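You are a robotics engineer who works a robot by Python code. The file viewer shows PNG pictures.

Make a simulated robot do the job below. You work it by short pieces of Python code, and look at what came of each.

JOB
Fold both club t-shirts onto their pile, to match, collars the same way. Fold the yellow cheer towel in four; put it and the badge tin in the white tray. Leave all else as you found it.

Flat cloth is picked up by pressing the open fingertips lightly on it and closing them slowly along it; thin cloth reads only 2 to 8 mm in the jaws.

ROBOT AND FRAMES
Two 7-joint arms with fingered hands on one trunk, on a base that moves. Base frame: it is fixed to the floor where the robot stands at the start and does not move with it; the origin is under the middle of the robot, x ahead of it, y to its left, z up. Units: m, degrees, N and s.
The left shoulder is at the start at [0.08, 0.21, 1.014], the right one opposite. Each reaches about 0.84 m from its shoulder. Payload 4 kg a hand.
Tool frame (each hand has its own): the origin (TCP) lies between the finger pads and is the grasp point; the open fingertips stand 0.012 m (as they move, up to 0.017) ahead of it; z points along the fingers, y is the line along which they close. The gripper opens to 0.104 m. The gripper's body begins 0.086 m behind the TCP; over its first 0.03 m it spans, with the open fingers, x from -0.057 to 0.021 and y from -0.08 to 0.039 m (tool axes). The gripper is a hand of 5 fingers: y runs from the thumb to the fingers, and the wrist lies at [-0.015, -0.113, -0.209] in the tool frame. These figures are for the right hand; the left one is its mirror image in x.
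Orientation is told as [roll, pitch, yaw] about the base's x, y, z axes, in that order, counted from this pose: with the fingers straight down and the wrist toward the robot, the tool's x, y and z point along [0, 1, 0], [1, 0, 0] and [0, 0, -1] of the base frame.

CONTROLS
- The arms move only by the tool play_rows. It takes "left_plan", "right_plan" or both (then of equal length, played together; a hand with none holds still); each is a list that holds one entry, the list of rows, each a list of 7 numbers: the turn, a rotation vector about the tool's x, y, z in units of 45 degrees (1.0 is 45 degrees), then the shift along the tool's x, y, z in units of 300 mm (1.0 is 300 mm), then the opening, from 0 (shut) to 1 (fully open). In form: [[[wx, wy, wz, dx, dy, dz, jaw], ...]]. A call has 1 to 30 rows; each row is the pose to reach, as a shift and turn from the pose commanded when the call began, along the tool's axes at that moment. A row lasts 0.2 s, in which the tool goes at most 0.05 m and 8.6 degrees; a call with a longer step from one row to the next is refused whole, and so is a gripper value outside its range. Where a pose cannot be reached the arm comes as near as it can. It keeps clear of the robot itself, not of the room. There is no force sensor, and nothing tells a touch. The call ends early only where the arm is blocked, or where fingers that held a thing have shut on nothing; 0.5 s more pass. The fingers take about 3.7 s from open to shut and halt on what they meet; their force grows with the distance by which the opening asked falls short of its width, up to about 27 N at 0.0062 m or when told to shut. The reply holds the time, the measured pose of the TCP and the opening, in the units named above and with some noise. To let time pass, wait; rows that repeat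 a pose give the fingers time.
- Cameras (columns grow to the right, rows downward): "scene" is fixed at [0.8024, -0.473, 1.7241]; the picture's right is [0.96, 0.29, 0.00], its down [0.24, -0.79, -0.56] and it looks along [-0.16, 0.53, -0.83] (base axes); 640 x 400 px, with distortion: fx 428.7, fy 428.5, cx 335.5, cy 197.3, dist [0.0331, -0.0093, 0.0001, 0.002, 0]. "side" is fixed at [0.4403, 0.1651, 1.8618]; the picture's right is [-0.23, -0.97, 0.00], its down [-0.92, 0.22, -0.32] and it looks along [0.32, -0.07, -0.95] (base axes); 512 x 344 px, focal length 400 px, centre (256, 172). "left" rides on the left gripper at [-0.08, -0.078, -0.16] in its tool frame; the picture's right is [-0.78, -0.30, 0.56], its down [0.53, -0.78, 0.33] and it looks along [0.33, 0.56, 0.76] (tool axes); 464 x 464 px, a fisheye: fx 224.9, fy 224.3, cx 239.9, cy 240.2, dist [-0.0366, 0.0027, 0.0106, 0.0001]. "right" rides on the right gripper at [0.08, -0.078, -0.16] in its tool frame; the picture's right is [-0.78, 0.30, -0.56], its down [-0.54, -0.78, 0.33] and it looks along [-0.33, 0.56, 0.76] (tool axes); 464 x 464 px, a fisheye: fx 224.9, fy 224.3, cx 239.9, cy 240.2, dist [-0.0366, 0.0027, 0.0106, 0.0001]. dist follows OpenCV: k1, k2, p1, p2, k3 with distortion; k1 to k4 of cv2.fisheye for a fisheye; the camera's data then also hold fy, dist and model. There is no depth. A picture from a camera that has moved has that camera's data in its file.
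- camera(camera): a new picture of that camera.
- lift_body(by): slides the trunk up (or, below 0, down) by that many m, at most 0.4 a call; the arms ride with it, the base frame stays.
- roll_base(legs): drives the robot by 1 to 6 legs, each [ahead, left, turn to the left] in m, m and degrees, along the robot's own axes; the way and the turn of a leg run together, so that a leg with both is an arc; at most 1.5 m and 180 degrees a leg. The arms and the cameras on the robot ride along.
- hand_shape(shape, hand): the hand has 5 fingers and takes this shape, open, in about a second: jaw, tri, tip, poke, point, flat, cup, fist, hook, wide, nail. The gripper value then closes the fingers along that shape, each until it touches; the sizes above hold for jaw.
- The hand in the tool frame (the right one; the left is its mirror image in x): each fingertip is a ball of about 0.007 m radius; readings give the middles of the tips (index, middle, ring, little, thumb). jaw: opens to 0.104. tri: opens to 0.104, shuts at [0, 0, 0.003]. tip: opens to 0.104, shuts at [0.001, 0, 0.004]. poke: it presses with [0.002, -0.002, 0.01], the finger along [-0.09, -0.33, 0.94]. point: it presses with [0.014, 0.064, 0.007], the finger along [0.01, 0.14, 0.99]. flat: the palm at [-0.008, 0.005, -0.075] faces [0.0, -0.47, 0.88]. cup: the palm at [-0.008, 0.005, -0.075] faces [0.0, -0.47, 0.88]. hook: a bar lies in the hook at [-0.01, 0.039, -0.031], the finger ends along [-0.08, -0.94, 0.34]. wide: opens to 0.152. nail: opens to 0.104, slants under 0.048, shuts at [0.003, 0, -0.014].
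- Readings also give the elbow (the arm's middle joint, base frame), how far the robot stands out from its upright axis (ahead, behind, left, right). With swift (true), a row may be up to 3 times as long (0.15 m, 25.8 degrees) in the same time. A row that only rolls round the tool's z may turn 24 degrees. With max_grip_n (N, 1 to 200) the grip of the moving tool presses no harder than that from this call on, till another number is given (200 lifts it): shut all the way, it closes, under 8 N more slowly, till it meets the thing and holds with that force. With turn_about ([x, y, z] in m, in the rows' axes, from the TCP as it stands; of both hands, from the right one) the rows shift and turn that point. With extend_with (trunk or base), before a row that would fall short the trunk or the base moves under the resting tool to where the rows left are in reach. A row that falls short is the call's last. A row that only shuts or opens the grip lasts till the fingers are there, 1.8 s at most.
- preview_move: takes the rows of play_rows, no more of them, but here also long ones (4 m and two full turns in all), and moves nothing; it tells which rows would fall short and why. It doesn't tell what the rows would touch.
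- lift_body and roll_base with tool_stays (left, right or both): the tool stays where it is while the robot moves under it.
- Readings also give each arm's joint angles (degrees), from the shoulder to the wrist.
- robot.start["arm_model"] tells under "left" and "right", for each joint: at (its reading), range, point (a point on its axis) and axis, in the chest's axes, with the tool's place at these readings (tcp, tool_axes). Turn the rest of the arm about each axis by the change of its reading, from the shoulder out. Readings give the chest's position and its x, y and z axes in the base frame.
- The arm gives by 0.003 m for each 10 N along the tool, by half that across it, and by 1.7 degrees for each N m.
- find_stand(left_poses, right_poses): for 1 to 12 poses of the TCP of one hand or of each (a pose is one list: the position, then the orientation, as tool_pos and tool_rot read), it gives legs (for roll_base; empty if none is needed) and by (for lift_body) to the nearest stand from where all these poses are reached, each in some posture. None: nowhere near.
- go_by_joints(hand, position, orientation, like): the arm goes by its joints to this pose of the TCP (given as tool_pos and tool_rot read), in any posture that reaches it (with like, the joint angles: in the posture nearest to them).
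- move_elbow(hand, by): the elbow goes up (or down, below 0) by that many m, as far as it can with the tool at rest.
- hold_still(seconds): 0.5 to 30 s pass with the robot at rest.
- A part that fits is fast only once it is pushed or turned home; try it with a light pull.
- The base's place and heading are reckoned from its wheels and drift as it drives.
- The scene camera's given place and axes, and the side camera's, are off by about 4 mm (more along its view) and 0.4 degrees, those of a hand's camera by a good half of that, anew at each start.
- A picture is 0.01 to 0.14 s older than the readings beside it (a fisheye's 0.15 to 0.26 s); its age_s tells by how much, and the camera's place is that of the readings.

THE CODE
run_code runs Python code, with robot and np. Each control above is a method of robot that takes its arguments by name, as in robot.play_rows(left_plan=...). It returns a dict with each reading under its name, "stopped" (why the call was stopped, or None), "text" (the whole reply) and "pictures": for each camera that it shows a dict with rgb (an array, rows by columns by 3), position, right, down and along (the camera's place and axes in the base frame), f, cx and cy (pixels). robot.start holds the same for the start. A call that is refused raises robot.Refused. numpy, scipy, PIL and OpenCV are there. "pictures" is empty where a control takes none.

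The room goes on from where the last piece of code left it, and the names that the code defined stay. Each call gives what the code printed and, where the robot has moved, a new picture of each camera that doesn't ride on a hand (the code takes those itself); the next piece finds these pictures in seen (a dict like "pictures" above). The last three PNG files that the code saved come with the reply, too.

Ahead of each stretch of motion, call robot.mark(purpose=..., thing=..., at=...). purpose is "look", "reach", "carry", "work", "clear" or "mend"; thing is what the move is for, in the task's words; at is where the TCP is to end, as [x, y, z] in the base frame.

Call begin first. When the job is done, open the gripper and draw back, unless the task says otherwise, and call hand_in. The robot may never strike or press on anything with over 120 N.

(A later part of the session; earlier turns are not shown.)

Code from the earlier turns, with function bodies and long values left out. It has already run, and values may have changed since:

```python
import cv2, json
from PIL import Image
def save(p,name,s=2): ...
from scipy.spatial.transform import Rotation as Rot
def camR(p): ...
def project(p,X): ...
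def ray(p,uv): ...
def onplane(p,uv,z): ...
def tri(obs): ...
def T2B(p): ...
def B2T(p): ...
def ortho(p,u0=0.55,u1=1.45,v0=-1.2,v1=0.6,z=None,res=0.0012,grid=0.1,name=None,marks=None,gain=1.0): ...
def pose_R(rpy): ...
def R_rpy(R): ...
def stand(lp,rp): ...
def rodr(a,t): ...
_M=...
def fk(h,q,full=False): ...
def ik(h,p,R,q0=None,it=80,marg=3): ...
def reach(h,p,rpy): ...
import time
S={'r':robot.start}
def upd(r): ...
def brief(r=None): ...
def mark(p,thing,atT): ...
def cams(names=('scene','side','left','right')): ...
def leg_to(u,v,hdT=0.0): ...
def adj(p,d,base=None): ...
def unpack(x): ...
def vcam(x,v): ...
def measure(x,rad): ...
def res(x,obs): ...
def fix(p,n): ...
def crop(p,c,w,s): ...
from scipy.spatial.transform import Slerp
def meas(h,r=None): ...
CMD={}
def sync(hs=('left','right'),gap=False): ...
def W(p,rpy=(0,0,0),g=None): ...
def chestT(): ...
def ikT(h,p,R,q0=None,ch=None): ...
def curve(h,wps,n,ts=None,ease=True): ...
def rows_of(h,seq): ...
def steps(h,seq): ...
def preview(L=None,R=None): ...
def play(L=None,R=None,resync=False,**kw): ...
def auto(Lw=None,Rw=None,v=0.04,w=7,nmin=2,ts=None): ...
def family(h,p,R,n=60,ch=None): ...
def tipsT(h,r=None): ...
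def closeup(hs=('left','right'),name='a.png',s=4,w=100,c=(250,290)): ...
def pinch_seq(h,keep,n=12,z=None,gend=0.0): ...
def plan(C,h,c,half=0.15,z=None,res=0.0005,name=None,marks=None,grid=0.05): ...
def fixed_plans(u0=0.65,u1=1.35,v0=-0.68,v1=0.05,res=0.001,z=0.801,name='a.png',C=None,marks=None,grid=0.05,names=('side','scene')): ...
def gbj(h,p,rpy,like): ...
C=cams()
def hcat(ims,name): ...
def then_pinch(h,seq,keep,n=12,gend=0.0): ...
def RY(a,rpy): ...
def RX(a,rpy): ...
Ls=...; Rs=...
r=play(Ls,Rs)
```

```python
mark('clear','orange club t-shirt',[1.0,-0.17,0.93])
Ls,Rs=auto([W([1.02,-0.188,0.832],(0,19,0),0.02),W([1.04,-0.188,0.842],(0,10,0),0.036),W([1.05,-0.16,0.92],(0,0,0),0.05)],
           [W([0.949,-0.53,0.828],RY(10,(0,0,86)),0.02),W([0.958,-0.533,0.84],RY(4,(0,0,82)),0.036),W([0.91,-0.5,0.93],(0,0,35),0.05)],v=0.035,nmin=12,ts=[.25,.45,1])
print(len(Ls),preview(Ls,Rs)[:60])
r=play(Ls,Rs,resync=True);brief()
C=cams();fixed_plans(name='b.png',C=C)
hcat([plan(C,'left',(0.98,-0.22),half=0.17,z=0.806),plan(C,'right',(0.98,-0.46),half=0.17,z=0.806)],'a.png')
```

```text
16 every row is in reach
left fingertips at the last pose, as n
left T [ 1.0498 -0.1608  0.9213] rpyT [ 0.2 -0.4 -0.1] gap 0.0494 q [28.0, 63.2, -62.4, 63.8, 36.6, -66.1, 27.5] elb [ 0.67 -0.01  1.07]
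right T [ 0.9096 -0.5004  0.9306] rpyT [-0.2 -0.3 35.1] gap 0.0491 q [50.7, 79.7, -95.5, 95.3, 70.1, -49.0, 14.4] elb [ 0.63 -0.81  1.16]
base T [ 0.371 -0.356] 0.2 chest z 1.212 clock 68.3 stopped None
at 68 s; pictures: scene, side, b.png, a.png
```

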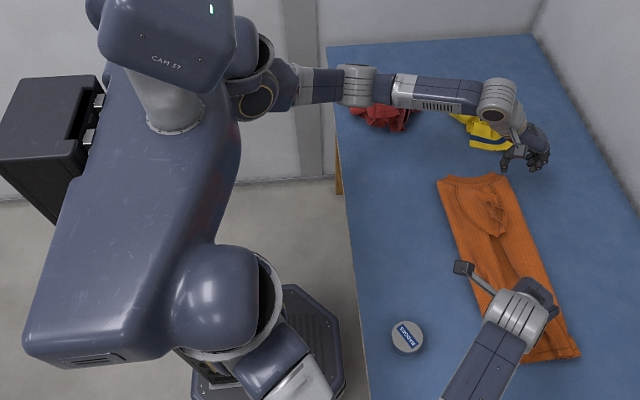

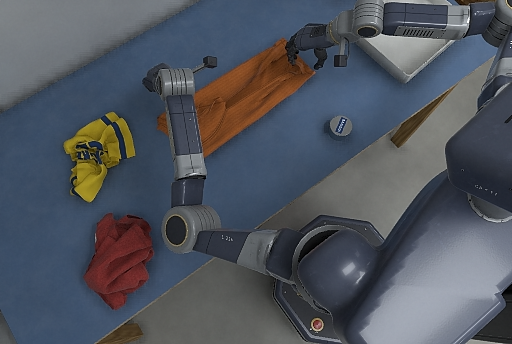

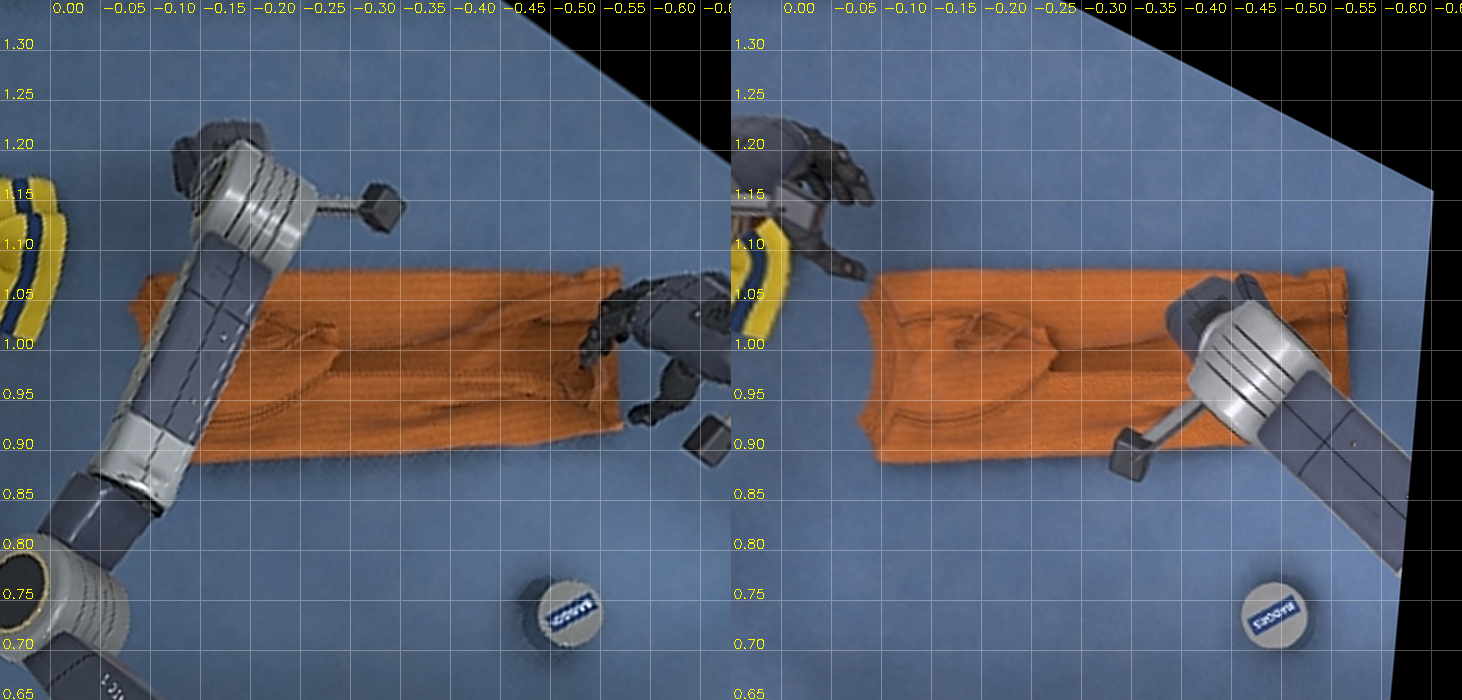

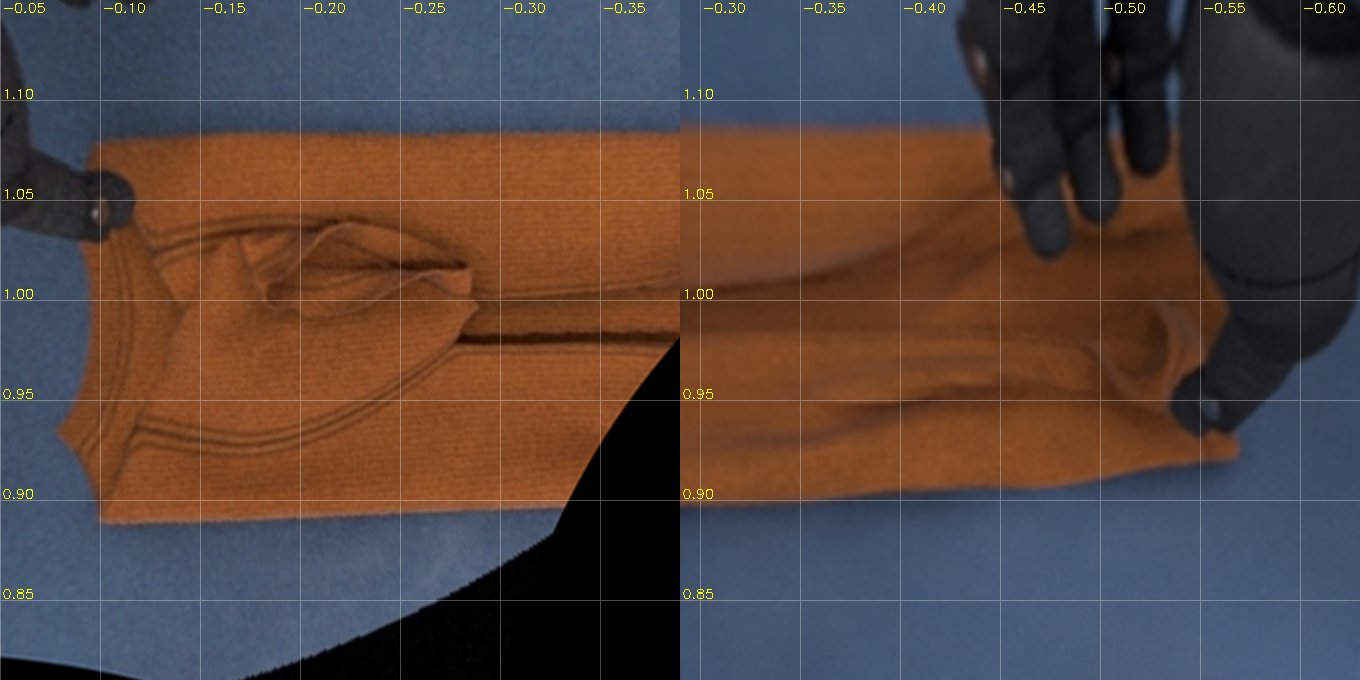

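```python
def chest_at(u,v,hd,z=1.212):
    return np.array([u+0.002,v,z]),rodr([0,0,1],np.radians(hd))
def track(h,poses,ch,q0):
    q=np.array(q0,float);worst=0;mm=99;els=[]
    for p,R in poses:
        q,e,pts=ikT(h,np.array(p,float),R,q,ch);worst=max(worst,e);rng=_M[h]['rng']
        mm=min(mm,(q-rng[:,0]).min(),(rng[:,1]-q).min());els.append((q.copy(),pts))
    return worst,mm,els
def segd(a,b,c,d):
    t=np.linspace(0,1,8)[:,None];A=a+(b-a)*t;B=c+(d-c)*t;return np.linalg.norm(A[:,None]-B[None],axis=2).min()
def armpts(h,p,R,pts):
    sx=1 if h=='right' else -1
    cam=p+R@np.array([0.08*sx,-0.078,-0.16]);kn=p+R@np.array([-0.017*sx,0.0,-0.08])
    return [(pts[1],pts[3],0.05),(pts[3],pts[5],0.045),(pts[5],kn,0.045),(cam,cam,0.025),(kn,p,0.03)]
def clearance(lp,rp,le,re):
    m=9
    for (p,R),(p2,R2),(q,pts),(q2,pts2) in zip(lp,rp,le,re):
        for a in armpts('left',np.array(p),R,pts):
            for b in armpts('right',np.array(p2),R2,pts2): m=min(m,segd(a[0],a[1],b[0],b[1])-a[2]-b[2])
    return m
def halfposes(u,yaw,roll=-35):
    return [((u,v,z),RX(a,(0,0,yaw))) for v,z,a in ((-0.122,0.815,0),(-0.2,0.92,0),(-0.325,1.02,roll*.4),(-0.45,0.93,roll*.8),(-0.535,0.84,roll),(-0.545,0.82,0))]
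print(RX(30,(0,0,0))[:,2])
out=[]
for yl,yr in ((-90,-45),(-70,-25),(-45,0)):
  lp,rp=halfposes(1.06,yl,35),halfposes(0.91,yr,35)
  for hd in (0,-20,-40):
    for u in (0.45,0.55):
      for v in (-0.1,-0.25,-0.4):
        ch=chest_at(u,v,hd);a=track('left',lp,ch,S['r']['left_joint angles']);b=track('right',rp,ch,S['r']['right_joint angles'])
        if a[0]<2e-3 and b[0]<2e-3: print(yl,yr,hd,u,v,round(a[1]),round(b[1]),round(clearance(lp,rp,a[2],b[2]),3))
```

```text
[ 0.         0.5       -0.8660254]
-90 -45 -40 0.55 -0.25 3 3 -0.065
-70 -25 0 0.55 -0.4 28 3 -0.019
-70 -25 -40 0.45 -0.25 8 8 -0.014
-70 -25 -40 0.55 -0.25 4 9 -0.051
-45 0 0 0.55 -0.4 26 4 -0.02
-45 0 -20 0.55 -0.4 3 16 -0.052
-45 0 -40 0.45 -0.25 3 32 -0.034
-45 0 -40 0.55 -0.25 3 27 0.014
at 68 s; pictures: none, as the robot has not moved
```

```python
def dense(poses,k=2):
    out=[poses[0]]
    for a,b in zip(poses,poses[1:]):
        sl=Slerp([0,1],Rot.from_matrix([a[1],b[1]]))
        for t in np.arange(1,k+1)/k: out.append((np.array(a[0])*(1-t)+np.array(b[0])*t,sl(t).as_matrix()))
    return out
QN=np.array([50,70,-90,90,40,-60,40.])
res_=[]
t0=time.time()
for yl,yr in ((-75,-35),(-60,-20),(-45,-10)):
  lp,rp=dense(halfposes(1.06,yl,30)),dense(halfposes(0.91,yr,30))
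  for hd in (-25,-40,-55):
    for u in (0.48,0.56):
      for v in (-0.12,-0.2,-0.28):
        ch=chest_at(u,v,hd);a=track('left',lp,ch,QN);
        if a[0]>2e-3: continue
        b=track('right',rp,ch,QN)
        if b[0]<2e-3: print(yl,yr,hd,u,v,round(a[1]),round(b[1]),[round(clearance([lp[i]],[rp[i]],[a[2][i]],[b[2][i]]),3) for i in (0,2,4,6,8,10)],a[2][8][0].round(),b[2][0][0].round())
print(time.time()-t0)
```

```text
-75 -35 -25 0.48 -0.28 4 3 [np.float64(0.037), np.float64(0.04), np.float64(0.04), np.float64(0.04), np.float64(0.04), np.float64(0.04)] [ -18.   78. -104.    6.   99.  -66.  -27.] [-67.  67. -66.  20.  23. -82. 103.]
-75 -35 -25 0.56 -0.28 13 3 [np.float64(0.04), np.float64(0.026), np.float64(0.04), np.float64(0.04), np.float64(0.04), np.float64(0.04)] [  -8.   83. -112.   42.   95.  -62.   -1.] [-62.  59. -65.  44.  17. -97. 112.]
-75 -35 -40 0.48 -0.2 3 12 [np.float64(0.04), np.float64(0.04), np.float64(0.04), np.float64(0.04), np.float64(0.04), np.float64(0.04)] [  -9.   78. -107.    5.  102.  -66.  -23.] [-63.  63. -69.  36.  21. -82.  98.]
-75 -35 -40 0.56 -0.2 3 3 [np.float64(0.04), np.float64(0.019), np.float64(0.04), np.float64(0.04), np.float64(0.04), np.float64(0.04)] [  -1.   87. -125.   39.  108.  -58.    2.] [-57.  54. -69.  58.  14. -96. 104.]
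-60 -20 -25 0.48 -0.28 18 11 [np.float64(0.025), np.float64(0.025), np.float64(0.024), np.float64(0.024), np.float64(0.024), np.float64(0.024)] [ -14.   79. -108.   20.   88.  -63.   -0.] [-57.  63. -71.  37.  22. -80.  94.]
-60 -20 -25 0.56 -0.28 11 3 [np.float64(0.024), np.float64(0.025), np.float64(0.024), np.float64(0.024), np.float64(0.024), np.float64(0.024)] [  -9.   83. -113.   46.   83.  -64.   22.] [-55.  56. -70.  55.  16. -92. 102.]
-60 -20 -40 0.48 -0.2 7 21 [np.float64(0.024), np.float64(0.025), np.float64(0.024), np.float64(0.024), np.float64(0.024), np.float64(0.024)] [  -5.   79. -110.   17.   90.  -64.    3.] [-55.  61. -74.  47.  20. -77.  87.]
-60 -20 -40 0.48 -0.28 3 18 [np.float64(0.025), np.float64(0.025), np.float64(0.024), np.float64(0.024), np.float64(0.024), np.float64(0.024)] [  11.   91. -132.   50.  101.  -53.   16.] [-76.  67. -68.  20.  24. -69.  86.]
-60 -20 -40 0.56 -0.2 6 9 [np.float64(0.024), np.float64(0.025), np.float64(0.024), np.float64(0.024), np.float64(0.024), np.float64(0.024)] [  -1.   84. -117.   42.   88.  -63.   25.] [-50.  52. -74.  67.  13. -89.  93.]
-60 -20 -55 0.48 -0.12 3 27 [np.float64(0.025), np.float64(0.025), np.float64(0.024), np.float64(0.024), np.float64(0.025), np.float64(0.024)] [   2.   79. -124.    9.  107.  -64.    1.] [-53.  60. -76.  52.  21. -70.  77.]
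-60 -20 -55 0.56 -0.12 3 21 [np.float64(0.024), np.float64(0.025), np.float64(0.024), np.float64(0.024), np.float64(0.024), np.float64(0.024)] [   7.   85. -121.   37.   94.  -63.   25.] [-45.  50. -78.  73.  12. -82.  82.]
-45 -10 -25 0.48 -0.28 20 18 [np.float64(0.015), np.float64(0.015), np.float64(0.015), np.float64(0.015), np.float64(0.015), np.float64(0.015)] [ -15.   78. -105.   23.   73.  -65.   21.] [-52.  62. -74.  44.  22. -76.  88.]
-45 -10 -25 0.56 -0.28 9 5 [np.float64(0.015), np.float64(0.015), np.float64(0.015), np.float64(0.015), np.float64(0.015), np.float64(0.015)] [ -10.   79. -104.   47.   65.  -73.   39.] [-50.  55. -74.  61.  15. -88.  95.]
-45 -10 -40 0.48 -0.2 5 28 [np.float64(0.015), np.float64(0.015), np.float64(0.015), np.float64(0.015), np.float64(0.015), np.float64(0.015)] [  -7.   77. -101.   19.   70.  -68.   23.] [-50.  60. -76.  52.  21. -72.  79.]
-45 -10 -40 0.48 -0.28 3 26 [np.float64(0.015), np.float64(0.015), np.float64(0.015), np.float64(0.015), np.float64(0.015), np.float64(0.015)] [  10.   89. -127.   52.   85.  -60.   39.] [-69.  65. -71.  30.  24. -67.  80.]
-45 -10 -40 0.56 -0.2 3 17 [np.float64(0.015), np.float64(0.015), np.float64(0.015), np.float64(0.015), np.float64(0.015), np.float64(0.015)] [  -4.   82. -113.   42.   75.  -71.   43.] [-45.  51. -77.  71.  13. -84.  85.]
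-45 -10 -55 0.48 -0.12 3 19 [np.float64(0.015), np.float64(0.015), np.float64(0.015), np.float64(0.015), np.float64(0.015), np.float64(0.015)] [  -1.   78. -120.    9.   92.  -66.   21.] [-49.  60. -78.  55.  24. -65.  68.]
3.755802631378174
at 68 s; pictures: none, as the robot has not moved
```

```python
mark('reach','orange club t-shirt',[1.06,-0.122,0.86])
lg=leg_to(0.545,-0.2,-40);print(lg)
r=upd(robot.roll_base(legs=[lg],tool_stays='both'));brief();sync()
Ls,Rs=auto([W([1.062,-0.13,0.9],(0,0,-60),0.04),W([1.06,-0.125,0.865],(0,0,-70),0.038)],[W([0.9,-0.22,0.91],(0,0,-15),0.04),W([0.912,-0.125,0.865],(0,0,-30),0.038)],v=0.042,nmin=10,ts=[.7,1])
print(len(Ls),preview(Ls,Rs)[:300])
```

```text
[0.11328669744725409, 0.21043878353710715, -40.25]
left T [ 1.0476 -0.1541  0.9216] rpyT [ 0.2 -0.5  0.7] gap 0.0494 q [102.7, 31.1, -92.5, 130.4, 8.6, -96.6, 42.1] elb [0.79 0.06 0.96]
right T [ 0.9128 -0.4961  0.9303] rpyT [-0.1  0.1 36.2] gap 0.0491 q [31.3, 77.0, -92.0, 90.6, 88.3, -52.8, -19.4] elb [ 0.55 -0.7   1.15]
base T [ 0.54  -0.202] -39.2 chest z 1.2124 clock 74.5 stopped None
16 every row is in reach
left fingertips at the last pose, as now bent (base frame): [[1.044, 0.263, 0.861], [1.056, 0.274, 0.861], [1.069, 0.286, 0.865], [1.081, 0.294, 0.877], [1.005, 0.315, 0.862]]
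right fingertips at the last pose, as now bent (base frame): [[0.923, 0.236, 0.861], [0.921, 0.219, 0.
at 75 s; pictures: scene, side
```

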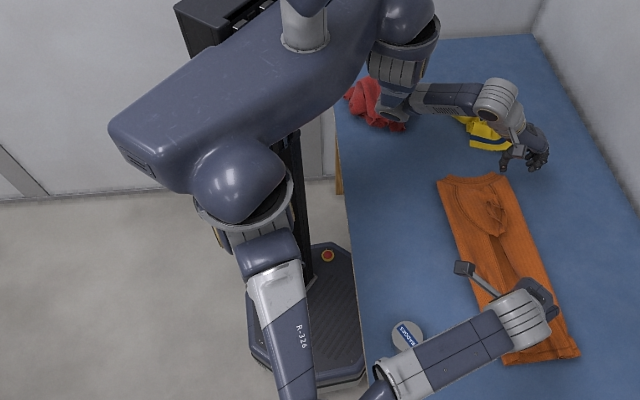

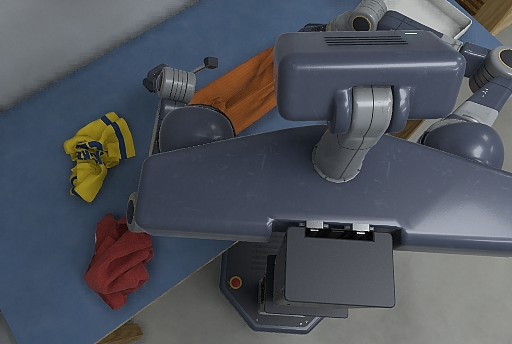

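```python
def sim(Ls,Rs,ch=None):
    ch=ch or chestT();o={}
    for h,s in (('left',Ls),('right',Rs)):
        if s is None: continue
        a=track(h,[(p,R) for p,R,g in s],ch,S['r'][h+'_joint angles']);o[h]=a
        k=int(np.argmin([e[1][3][2] for e in a[2]]))
        print(h,'err %.4f margin %.0f'%a[:2],'lowest elbow',a[2][k][1][3].round(2),'end q',a[2][-1][0].round(),'elb',a[2][-1][1][3].round(2))
    if len(o)==2: print('clear %.3f'%clearance([(p,R) for p,R,g in Ls],[(p,R) for p,R,g in Rs],o['left'][2],o['right'][2]))
sim(Ls+[W([1.06,-0.125,0.815],(0,0,-70))],Rs+[W([0.912,-0.125,0.815],(0,0,-30))])
r=play(Ls,Rs,resync=True);brief()
C=cams(('left','right'))
hcat([plan(C,h,(0.99,-0.16),half=0.15,z=0.805,marks=tipsT(h)) for h in ('left','right')],'a.png')
```

```text
left err 0.0003 margin 3 lowest elbow [0.79 0.06 0.96] end q [ 100.   82. -125.   99.  107.  -28.  -51.] elb [0.87 0.18 1.18]
right err 0.0001 margin 19 lowest elbow [ 0.74 -0.37  1.08] end q [-53.  63. -87.  58.  30. -89. 108.] elb [ 0.74 -0.37  1.08]
clear 0.033
left T [ 1.0597 -0.1247  0.8646] rpyT [ -0.1   0.1 -69.9] gap 0.0389 q [102.7, 87.5, -119.0, 105.0, 108.1, -32.0, -45.9] elb [0.85 0.19 1.21]
right T [ 0.9126 -0.1246  0.8646] rpyT [ -0.1   0.1 -29.9] gap 0.0386 q [-51.2, 67.0, -83.8, 63.3, 31.1, -95.2, 105.4] elb [ 0.75 -0.38  1.09]
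base T [ 0.54  -0.202] -39.2 chest z 1.2122 clock 78.8 stopped None
at 79 s; pictures: scene, side, a.png
```

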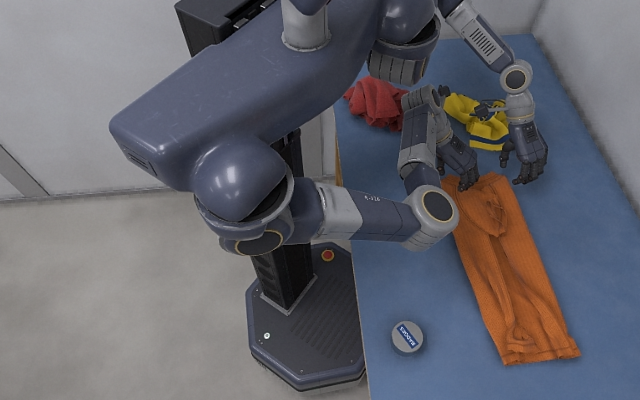

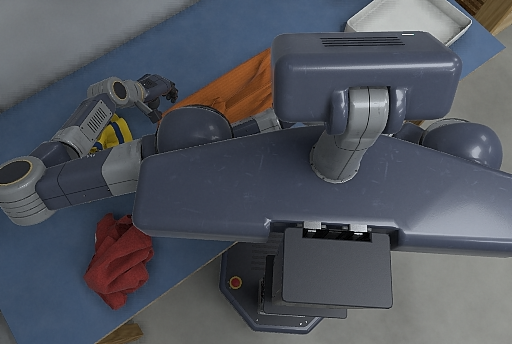

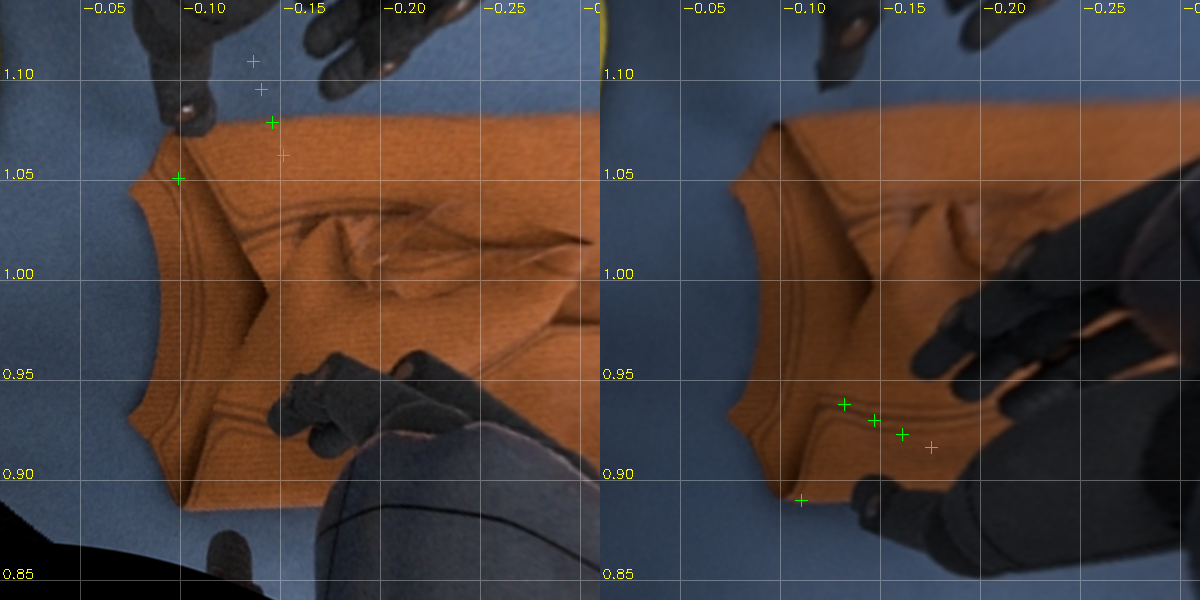

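```python
Ls,Rs=auto([W([1.056,-0.121,0.828],(0,-3,-78)),W([1.056,-0.121,0.8118],(0,-3,-78))],[W([0.9175,-0.121,0.828],(0,-1,-38)),W([0.9175,-0.121,0.812],(0,-1,-38))],v=0.02,nmin=6,ts=[.6,1])
print(preview(Ls,Rs)[:40])
r=play(Ls+then_pinch('left',Ls,0.7),Rs+then_pinch('right',Rs,0.7));brief();print(r['left_fingertips'],r['right_fingertips'])
C4=closeup()
```

```text
every row is in reach
left fingertips at
left T [ 1.0585 -0.133   0.8139] rpyT [  0.3  -3.1 -78.2] gap 0.0057 q [102.8, 75.1, -119.3, 95.9, 110.3, -36.9, -64.8] elb [0.85 0.18 1.14]
right T [ 0.9269 -0.1287  0.8138] rpyT [  0.   -1.2 -38.2] gap 0.0032 q [-57.4, 63.1, -82.4, 49.3, 28.3, -90.8, 110.7] elb [ 0.73 -0.35  1.08]
base T [ 0.54  -0.202] -39.2 chest z 1.2126 clock 83.2 stopped None
[[-0.0109, 0.009, 0.0029], [0.013, 0.0093, 0.0025], [0.0272, 0.0054, 0.0009], [0.0436, 0.0072, -0.0112], [-0.0023, -0.0013, -0.0001]] [[0.0093, 0.0053, 0.0021], [-0.013, 0.0115, 0.0041], [-0.0282, 0.0053, 0.001], [-0.0432, 0.0068, -0.0121], [-0.0027, 0.0005, -0.0005]]
at 83 s; pictures: scene, side, a.png
```

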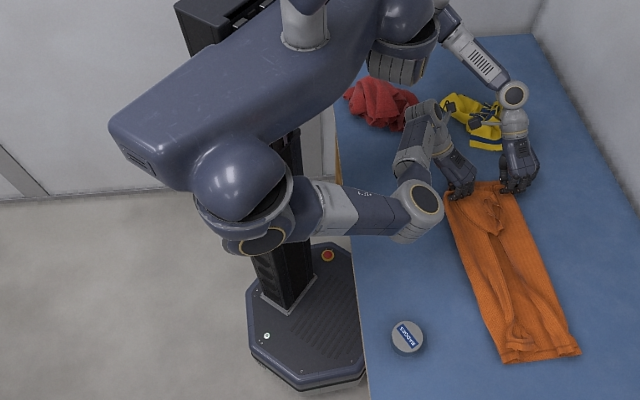

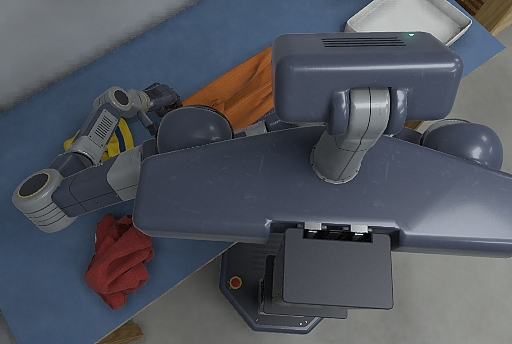

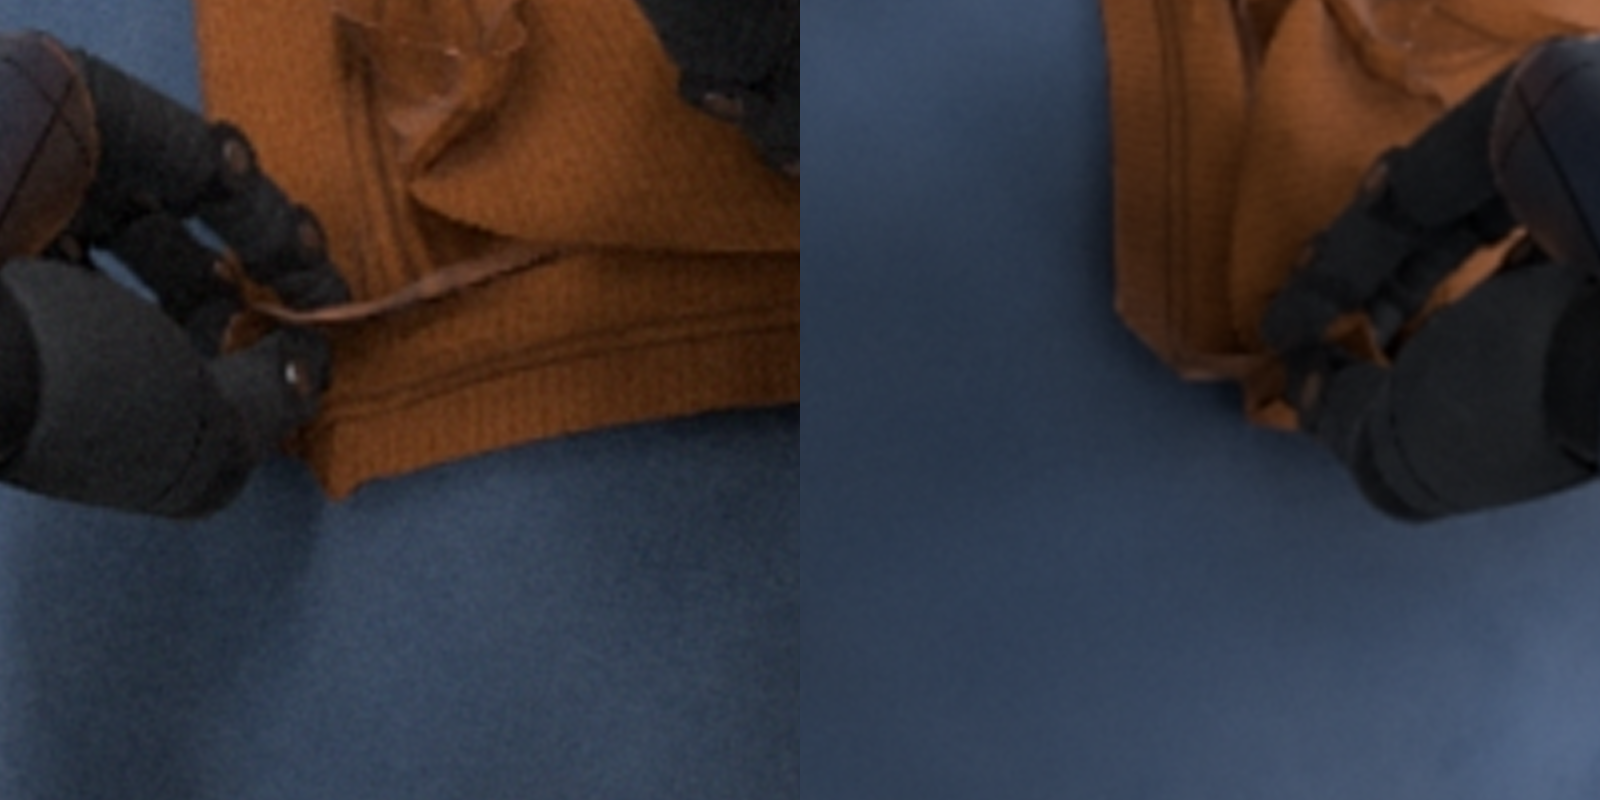

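```python
def arc_half(h,vend,zend,roll,du=0):
    p,R,_=CMD[h];out=[]
    for f,z,a in ((0.2,0.88,0),(0.5,0.972,0.35),(0.78,0.915,0.75),(1,zend,1)):
        out.append(W([p[0]+du*f,p[1]+(vend-p[1])*f,z],rodr([1,0,0],np.radians(roll*a))@R))
    return out
for roll in (42,36,30):
    Ls,Rs=auto(arc_half('left',-0.517,0.846,roll,0.008),arc_half('right',-0.513,0.846,roll,0.0),v=0.032,nmin=18,ts=[.21,.5,.78,1])
    t=preview(Ls,Rs);print(roll,len(Ls),t[:250]);
    if t.startswith('every'):break
sim(Ls,Rs)
mark('work','orange club t-shirt',Ls[-1][0])
r=play(Ls,Rs);brief()
C4=closeup(w=150,s=2.6);fixed_plans(name='b.png');
```

```text
42 22 every row is in reach
left fingertips at the last pose, as now bent (base frame): [[1.177, -0.079, 0.837], [1.196, -0.067, 0.84], [1.208, -0.058, 0.847], [1.225, -0.059, 0.858], [1.18, -0.07, 0.847]]
right fingertips at the last pose, as now bent (ba
left err 0.0002 margin 6 lowest elbow [0.86 0.18 1.15] end q [  -9.   82. -121.   19.  108.  -72.  -13.] elb [ 0.95 -0.3   1.18]
right err 0.0003 margin 13 lowest elbow [ 0.53 -0.62  1.01] end q [ 32.  47. -75.  79.  61. -64.  47.] elb [ 0.53 -0.62  1.01]
clear 0.020
left T [ 1.0658 -0.5183  0.8464] rpyT [ 10.1  37.9 -74.7] gap 0.0043 q [-6.1, 80.3, -107.5, 22.9, 93.9, -73.8, -10.8] elb [ 0.96 -0.29  1.17]
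right T [ 0.9261 -0.5133  0.846 ] rpyT [ 35.2  23.3 -30.9] gap 0.0003 q [33.3, 48.1, -76.9, 81.1, 60.7, -63.4, 48.8] elb [ 0.52 -0.63  1.01]
base T [ 0.54  -0.202] -39.2 chest z 1.2127 clock 89.3 stopped None
at 89 s; pictures: scene, side, a.png, b.png
```

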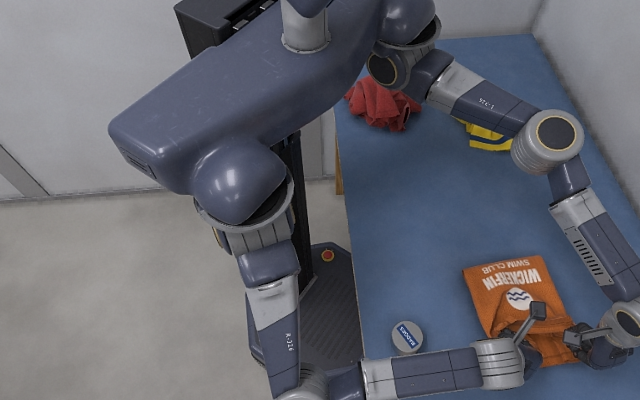

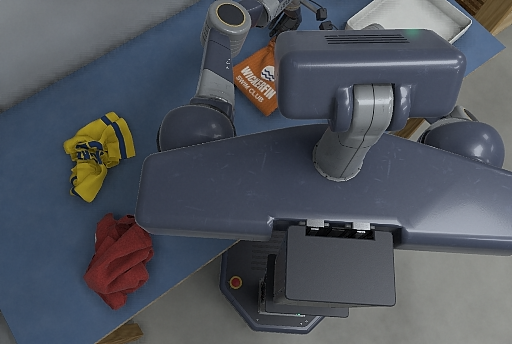

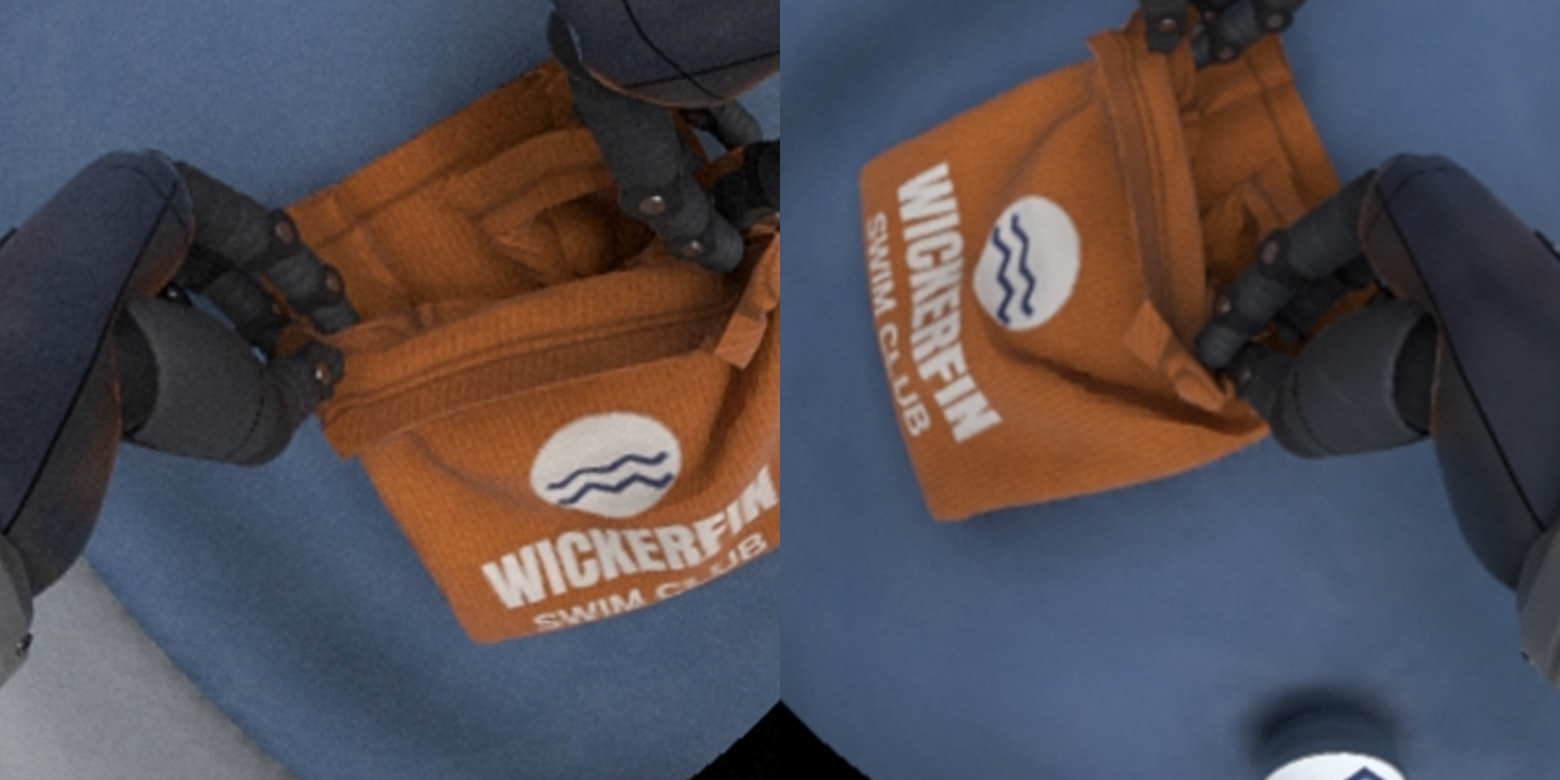

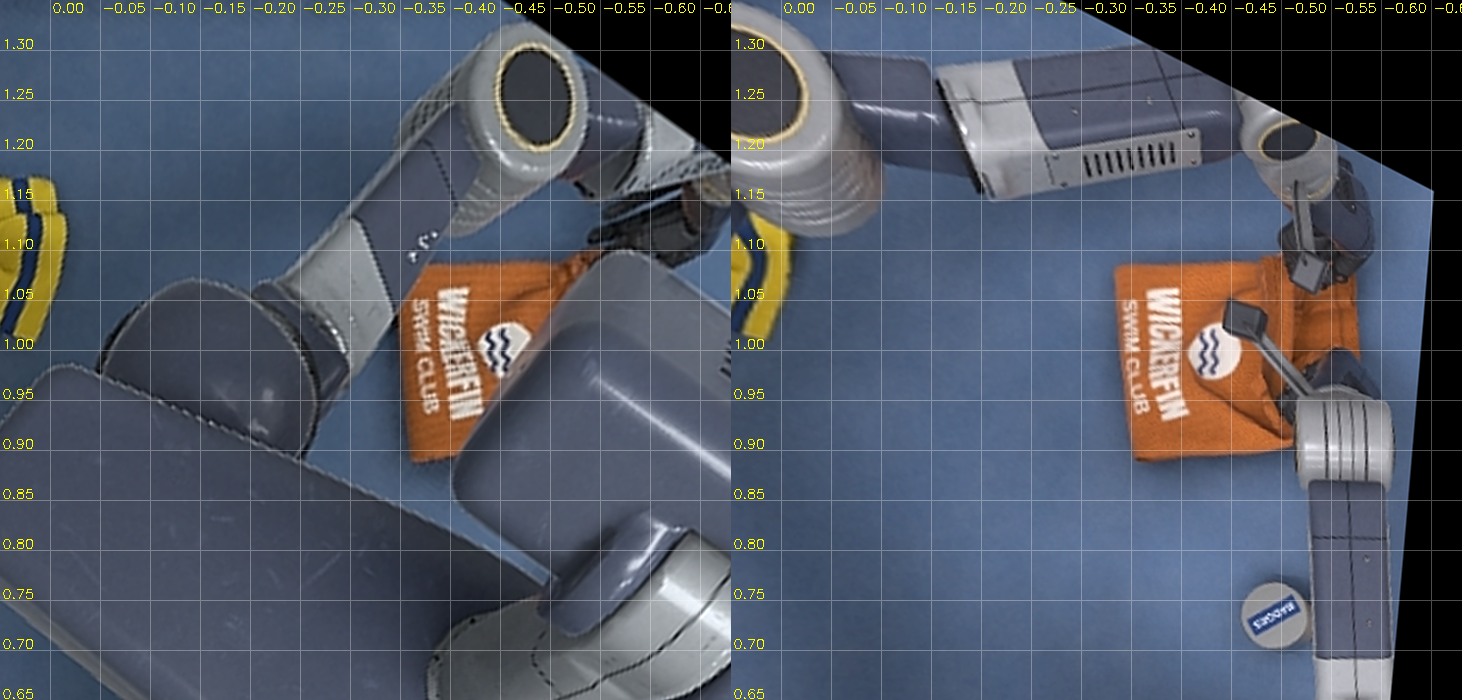

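```python
mark('work','orange club t-shirt',[1.064,-0.53,0.86])
def relw(h,yaw,u):
    p,R,_=CMD[h]
    return [W([p[0],p[1]-0.016,0.841],R,0.0),W([p[0],p[1]-0.026,0.846],rodr([1,0,0],np.radians(-8))@R,0.018),W([u,-0.53,0.862],(0,0,yaw),0.05)]
Ls,Rs=auto(relw('left',-75,1.06),relw('right',-35,0.92),v=0.03,nmin=12,ts=[.2,.45,1])
print(preview(Ls,Rs)[:200])
r=play(Ls,Rs,resync=True);brief()
C4=closeup(w=150,s=2.6);hcat([plan(C4,h,(0.99,-0.47),half=0.16,z=0.82,marks=tipsT(h)) for h in ('left','right')],'b.png')
```

```text
every row is in reach
left fingertips at the last pose, as now bent (base frame): [[1.178, -0.098, 0.86], [1.195, -0.084, 0.86], [1.205, -0.071, 0.862], [1.219, -0.063, 0.875], [1.18, -0.085, 0.864]]

left T [ 1.0593 -0.5304  0.8631] rpyT [  0.1   0.  -75.2] gap 0.0494 q [26.2, 83.9, -111.3, 70.6, 80.6, -31.6, 16.0] elb [ 1.03 -0.14  1.19]
right T [ 0.9197 -0.53    0.8625] rpyT [  0.1  -0.1 -35.2] gap 0.0489 q [24.1, 56.4, -90.2, 95.8, 21.8, -78.9, 69.9] elb [ 0.57 -0.65  1.05]
base T [ 0.54  -0.202] -39.2 chest z 1.2118 clock 92.6 stopped None
at 93 s; pictures: scene, side, a.png, b.png
```

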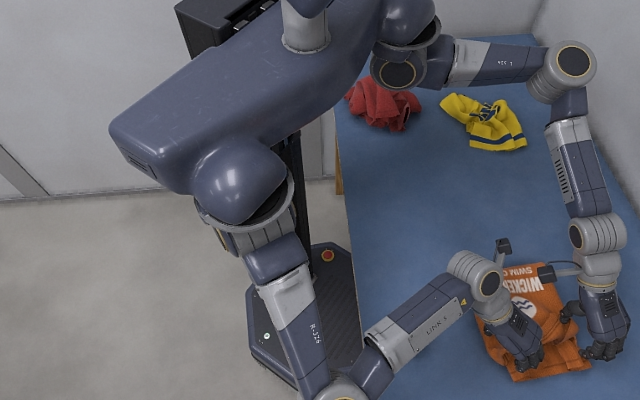

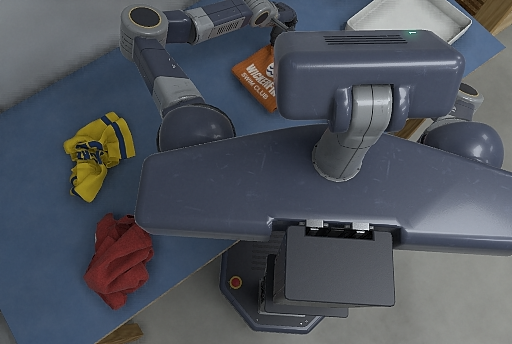

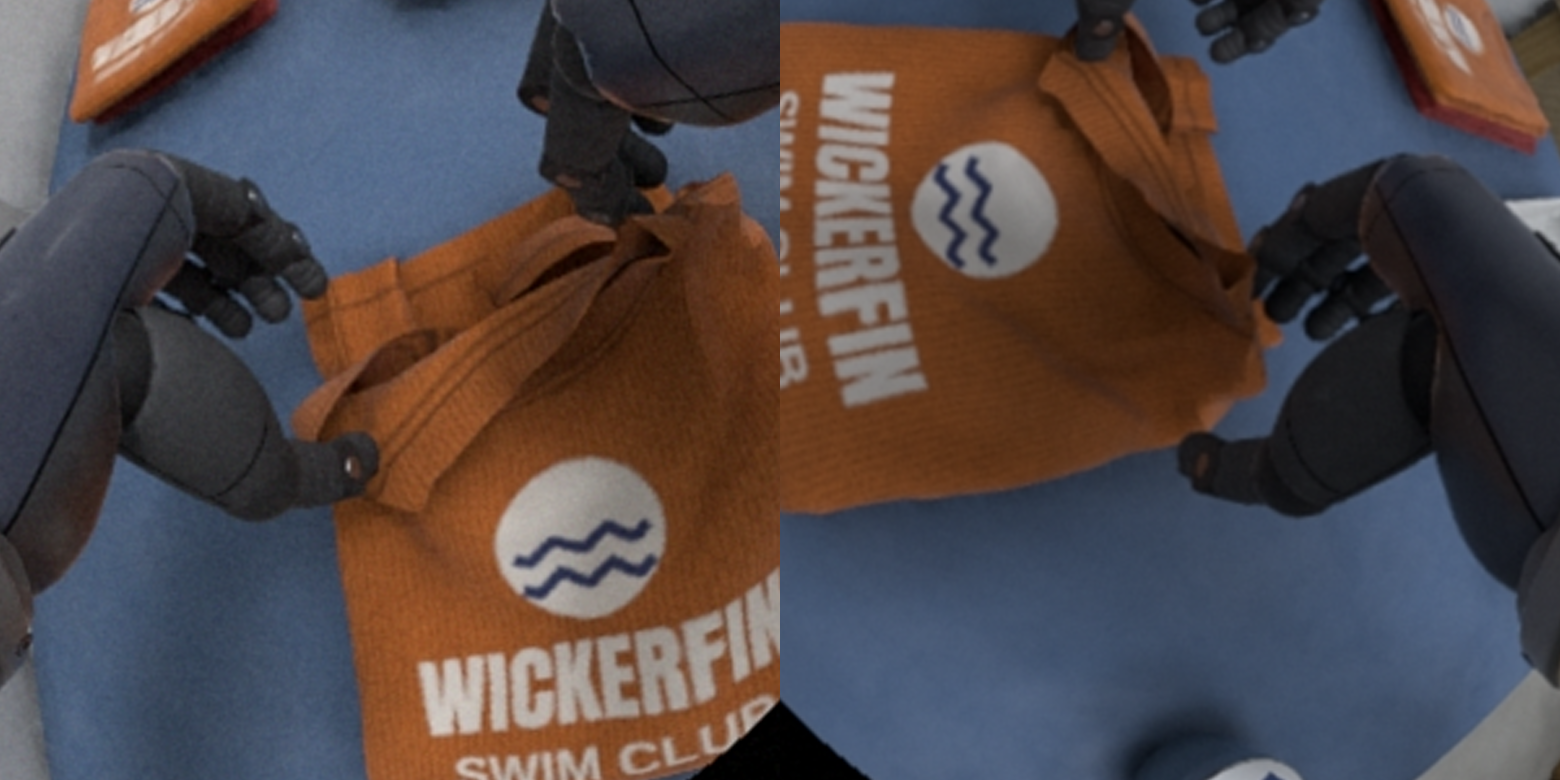

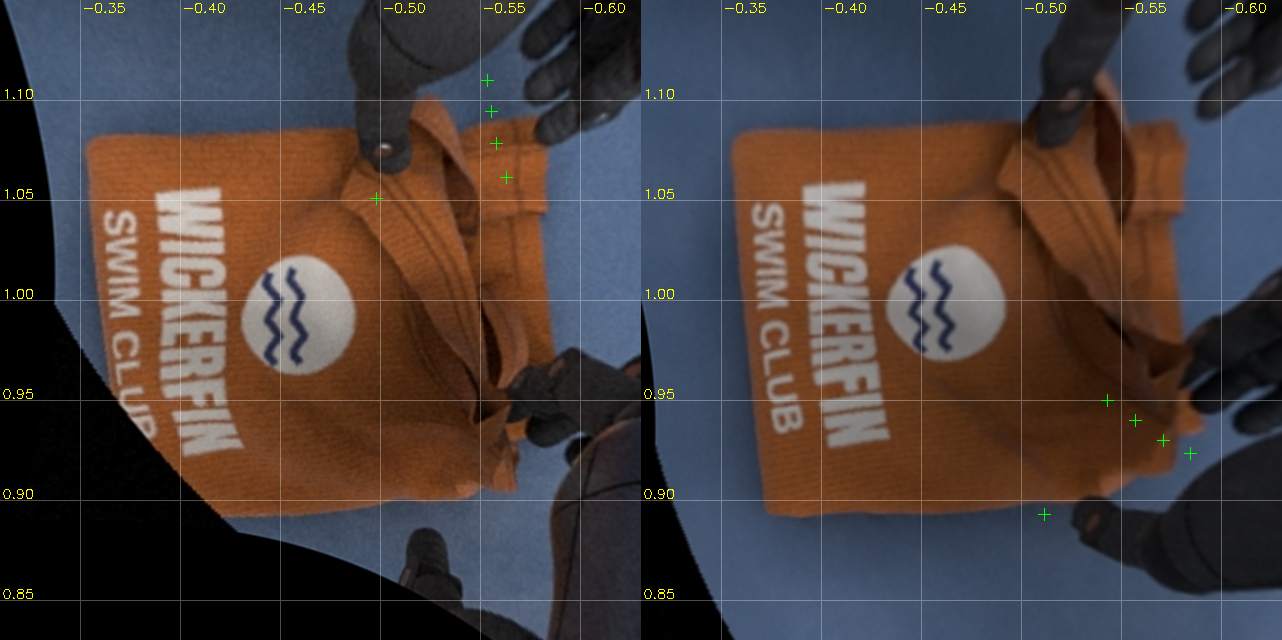

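```python
def tri_plan(C,a,b,z):
    """a,b: (u,v) of one feature in the left and right plan views drawn at height z"""
    pl_,pr_=fix(C['left'],'left'),fix(C['right'],'right')
    X,e=tri([(pl_,project(pl_,T2B([*a,z]))[0]),(pr_,project(pr_,T2B([*b,z]))[0])]);return B2T(X).round(4),np.round(e,1)
def px(x,y,c,half,res=0.0005): return (c[0]+half-y*res,c[1]+half-x*res)
c=(0.99,-0.47)
for nm,a,b in (('tip',(342,199),(999-641,181)),('tip2',(360,166),(1013-641,143)),('logo',(299,315),(946-641,303)),('W',(157,193),(803-641,186)),('foldcorner',(87,140),(733-641,136)),('hem',(547,211),(1184-641,212)),('loop',(428,98),(1100-641,70))):
    print(nm,tri_plan(C4,px(*a,c,0.16),px(*b,c,0.16),0.82))
def stereo(C,c,half,z0,z1,names=('left','right'),res=0.001,win=9):
    zs=np.arange(z0,z1,0.002);best=None;cost=[]
    for z in zs:
        I=[ortho(fix(C[n],n),u0=c[0]-half,u1=c[0]+half,v0=c[1]-half,v1=c[1]+half,z=z,res=res,grid=0).astype(np.float32).mean(2) for n in names]
        I=[cv2.GaussianBlur(i,(0,0),0.8) for i in I];m=[cv2.blur(i,(win,win)) for i in I]
        v=[cv2.blur(i*i,(win,win))-a*a+2 for i,a in zip(I,m)];cost.append((cv2.blur(I[0]*I[1],(win,win))-m[0]*m[1])/np.sqrt(v[0]*v[1]))
    cost=np.array([cv2.blur(k,(5,5)) for k in cost]);return zs[cost.argmax(0)],cost.max(0)
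Z,Q=stereo(C4,c,0.16,0.795,0.87)
im=cv2.applyColorMap(((Z-0.795)/0.075*255).astype(np.uint8),cv2.COLORMAP_TURBO)[...,::-1].copy();im[Q<0.45]=0
bar=cv2.applyColorMap(np.linspace(255,0,im.shape[0]*2).astype(np.uint8)[:,None].repeat(30,1),cv2.COLORMAP_TURBO)[...,::-1]
hcat([cv2.resize(im,None,fx=2,fy=2,interpolation=0),bar,crop(C4['right'],(215,215),60,5.3)],'a.png')
```

```text
tip (array([ 1.0393, -0.4803,  0.8461]), array([0.5, 0.4]))
tip2 (array([ 1.0548, -0.4872,  0.8459]), array([1.9, 1.5]))
logo (array([ 0.991 , -0.4601,  0.8346]), array([1.3, 1.1]))
W (array([ 1.0493, -0.3926,  0.8299]), array([0.4, 0.3]))
foldcorner (array([ 1.0754, -0.3583,  0.8277]), array([0.1, 0.1]))
hem (array([ 1.0466, -0.5853,  0.8157]), array([0.5, 0.4]))
loop (array([ 1.0713, -0.5143,  0.8625]), array([0.3, 0.2]))
at 93 s; pictures: a.png
```

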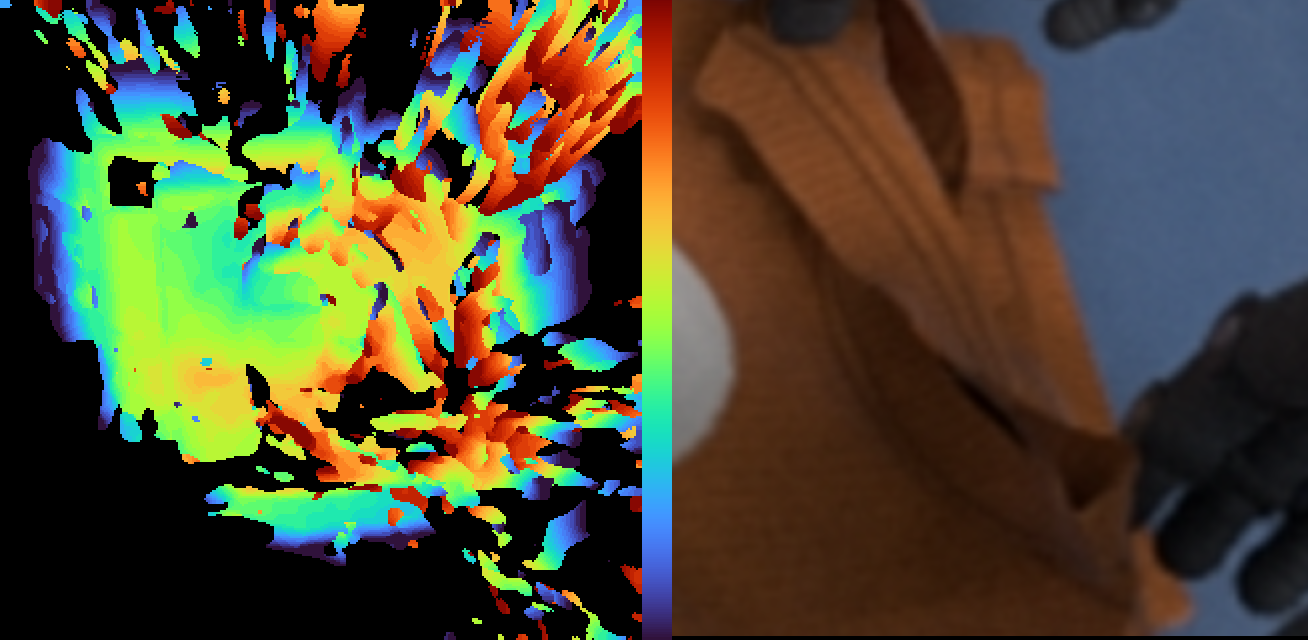

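```python
def Wtip(tip,rpy,g,which):
    R=pose_R(rpy) if np.ndim(rpy)==1 else rpy
    off=np.array([0,-(g/2+0.008),0.003]) if which=='thumb' else np.array([0,g/2+0.008,0.004])
    return W(np.array(tip)-R@off,R,g)
mark('work','orange club t-shirt',[1.05,-0.59,0.87])
o=(0,-20,-80)
Ls,_=auto([Wtip([1.046,-0.475,0.866],(0,-12,-78),0.05,'thumb'),Wtip([1.04,-0.458,0.848],o,0.05,'thumb'),Wtip([1.04,-0.468,0.8385],o,0.05,'thumb'),Wtip([1.042,-0.5,0.845],o,0.05,'thumb'),Wtip([1.048,-0.54,0.849],o,0.05,'thumb'),Wtip([1.052,-0.565,0.85],(0,-14,-80),0.05,'thumb'),Wtip([1.052,-0.555,0.88],(0,-5,-78),0.05,'thumb')],None,v=0.02,nmin=18)
print(len(Ls),preview(Ls,None)[:100])
r=play(Ls,None,resync=True);brief()
C4=closeup(w=150,s=2.6);hcat([plan(C4,h,(0.99,-0.47),half=0.16,z=0.83,marks=tipsT(h)) for h in ('left','right')],'b.png')
```

```text
25 every row is in reach
left fingertips at the last pose, as now bent (base frame): [[1.216, -0.166, 0
left T [ 1.0587 -0.5878  0.8861] rpyT [  0.1  -4.9 -77.8] gap 0.0497 q [17.5, 87.8, -116.0, 62.3, 93.7, -24.3, 9.2] elb [ 1.02 -0.18  1.21]
right T [ 0.9195 -0.5301  0.8625] rpyT [  0.2  -0.1 -35.2] gap 0.0489 q [24.1, 56.1, -90.5, 95.6, 21.6, -78.5, 70.0] elb [ 0.57 -0.65  1.05]
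base T [ 0.54  -0.202] -39.2 chest z 1.2144 clock 98.0 stopped None
at 98 s; pictures: scene, side, a.png, b.png
```

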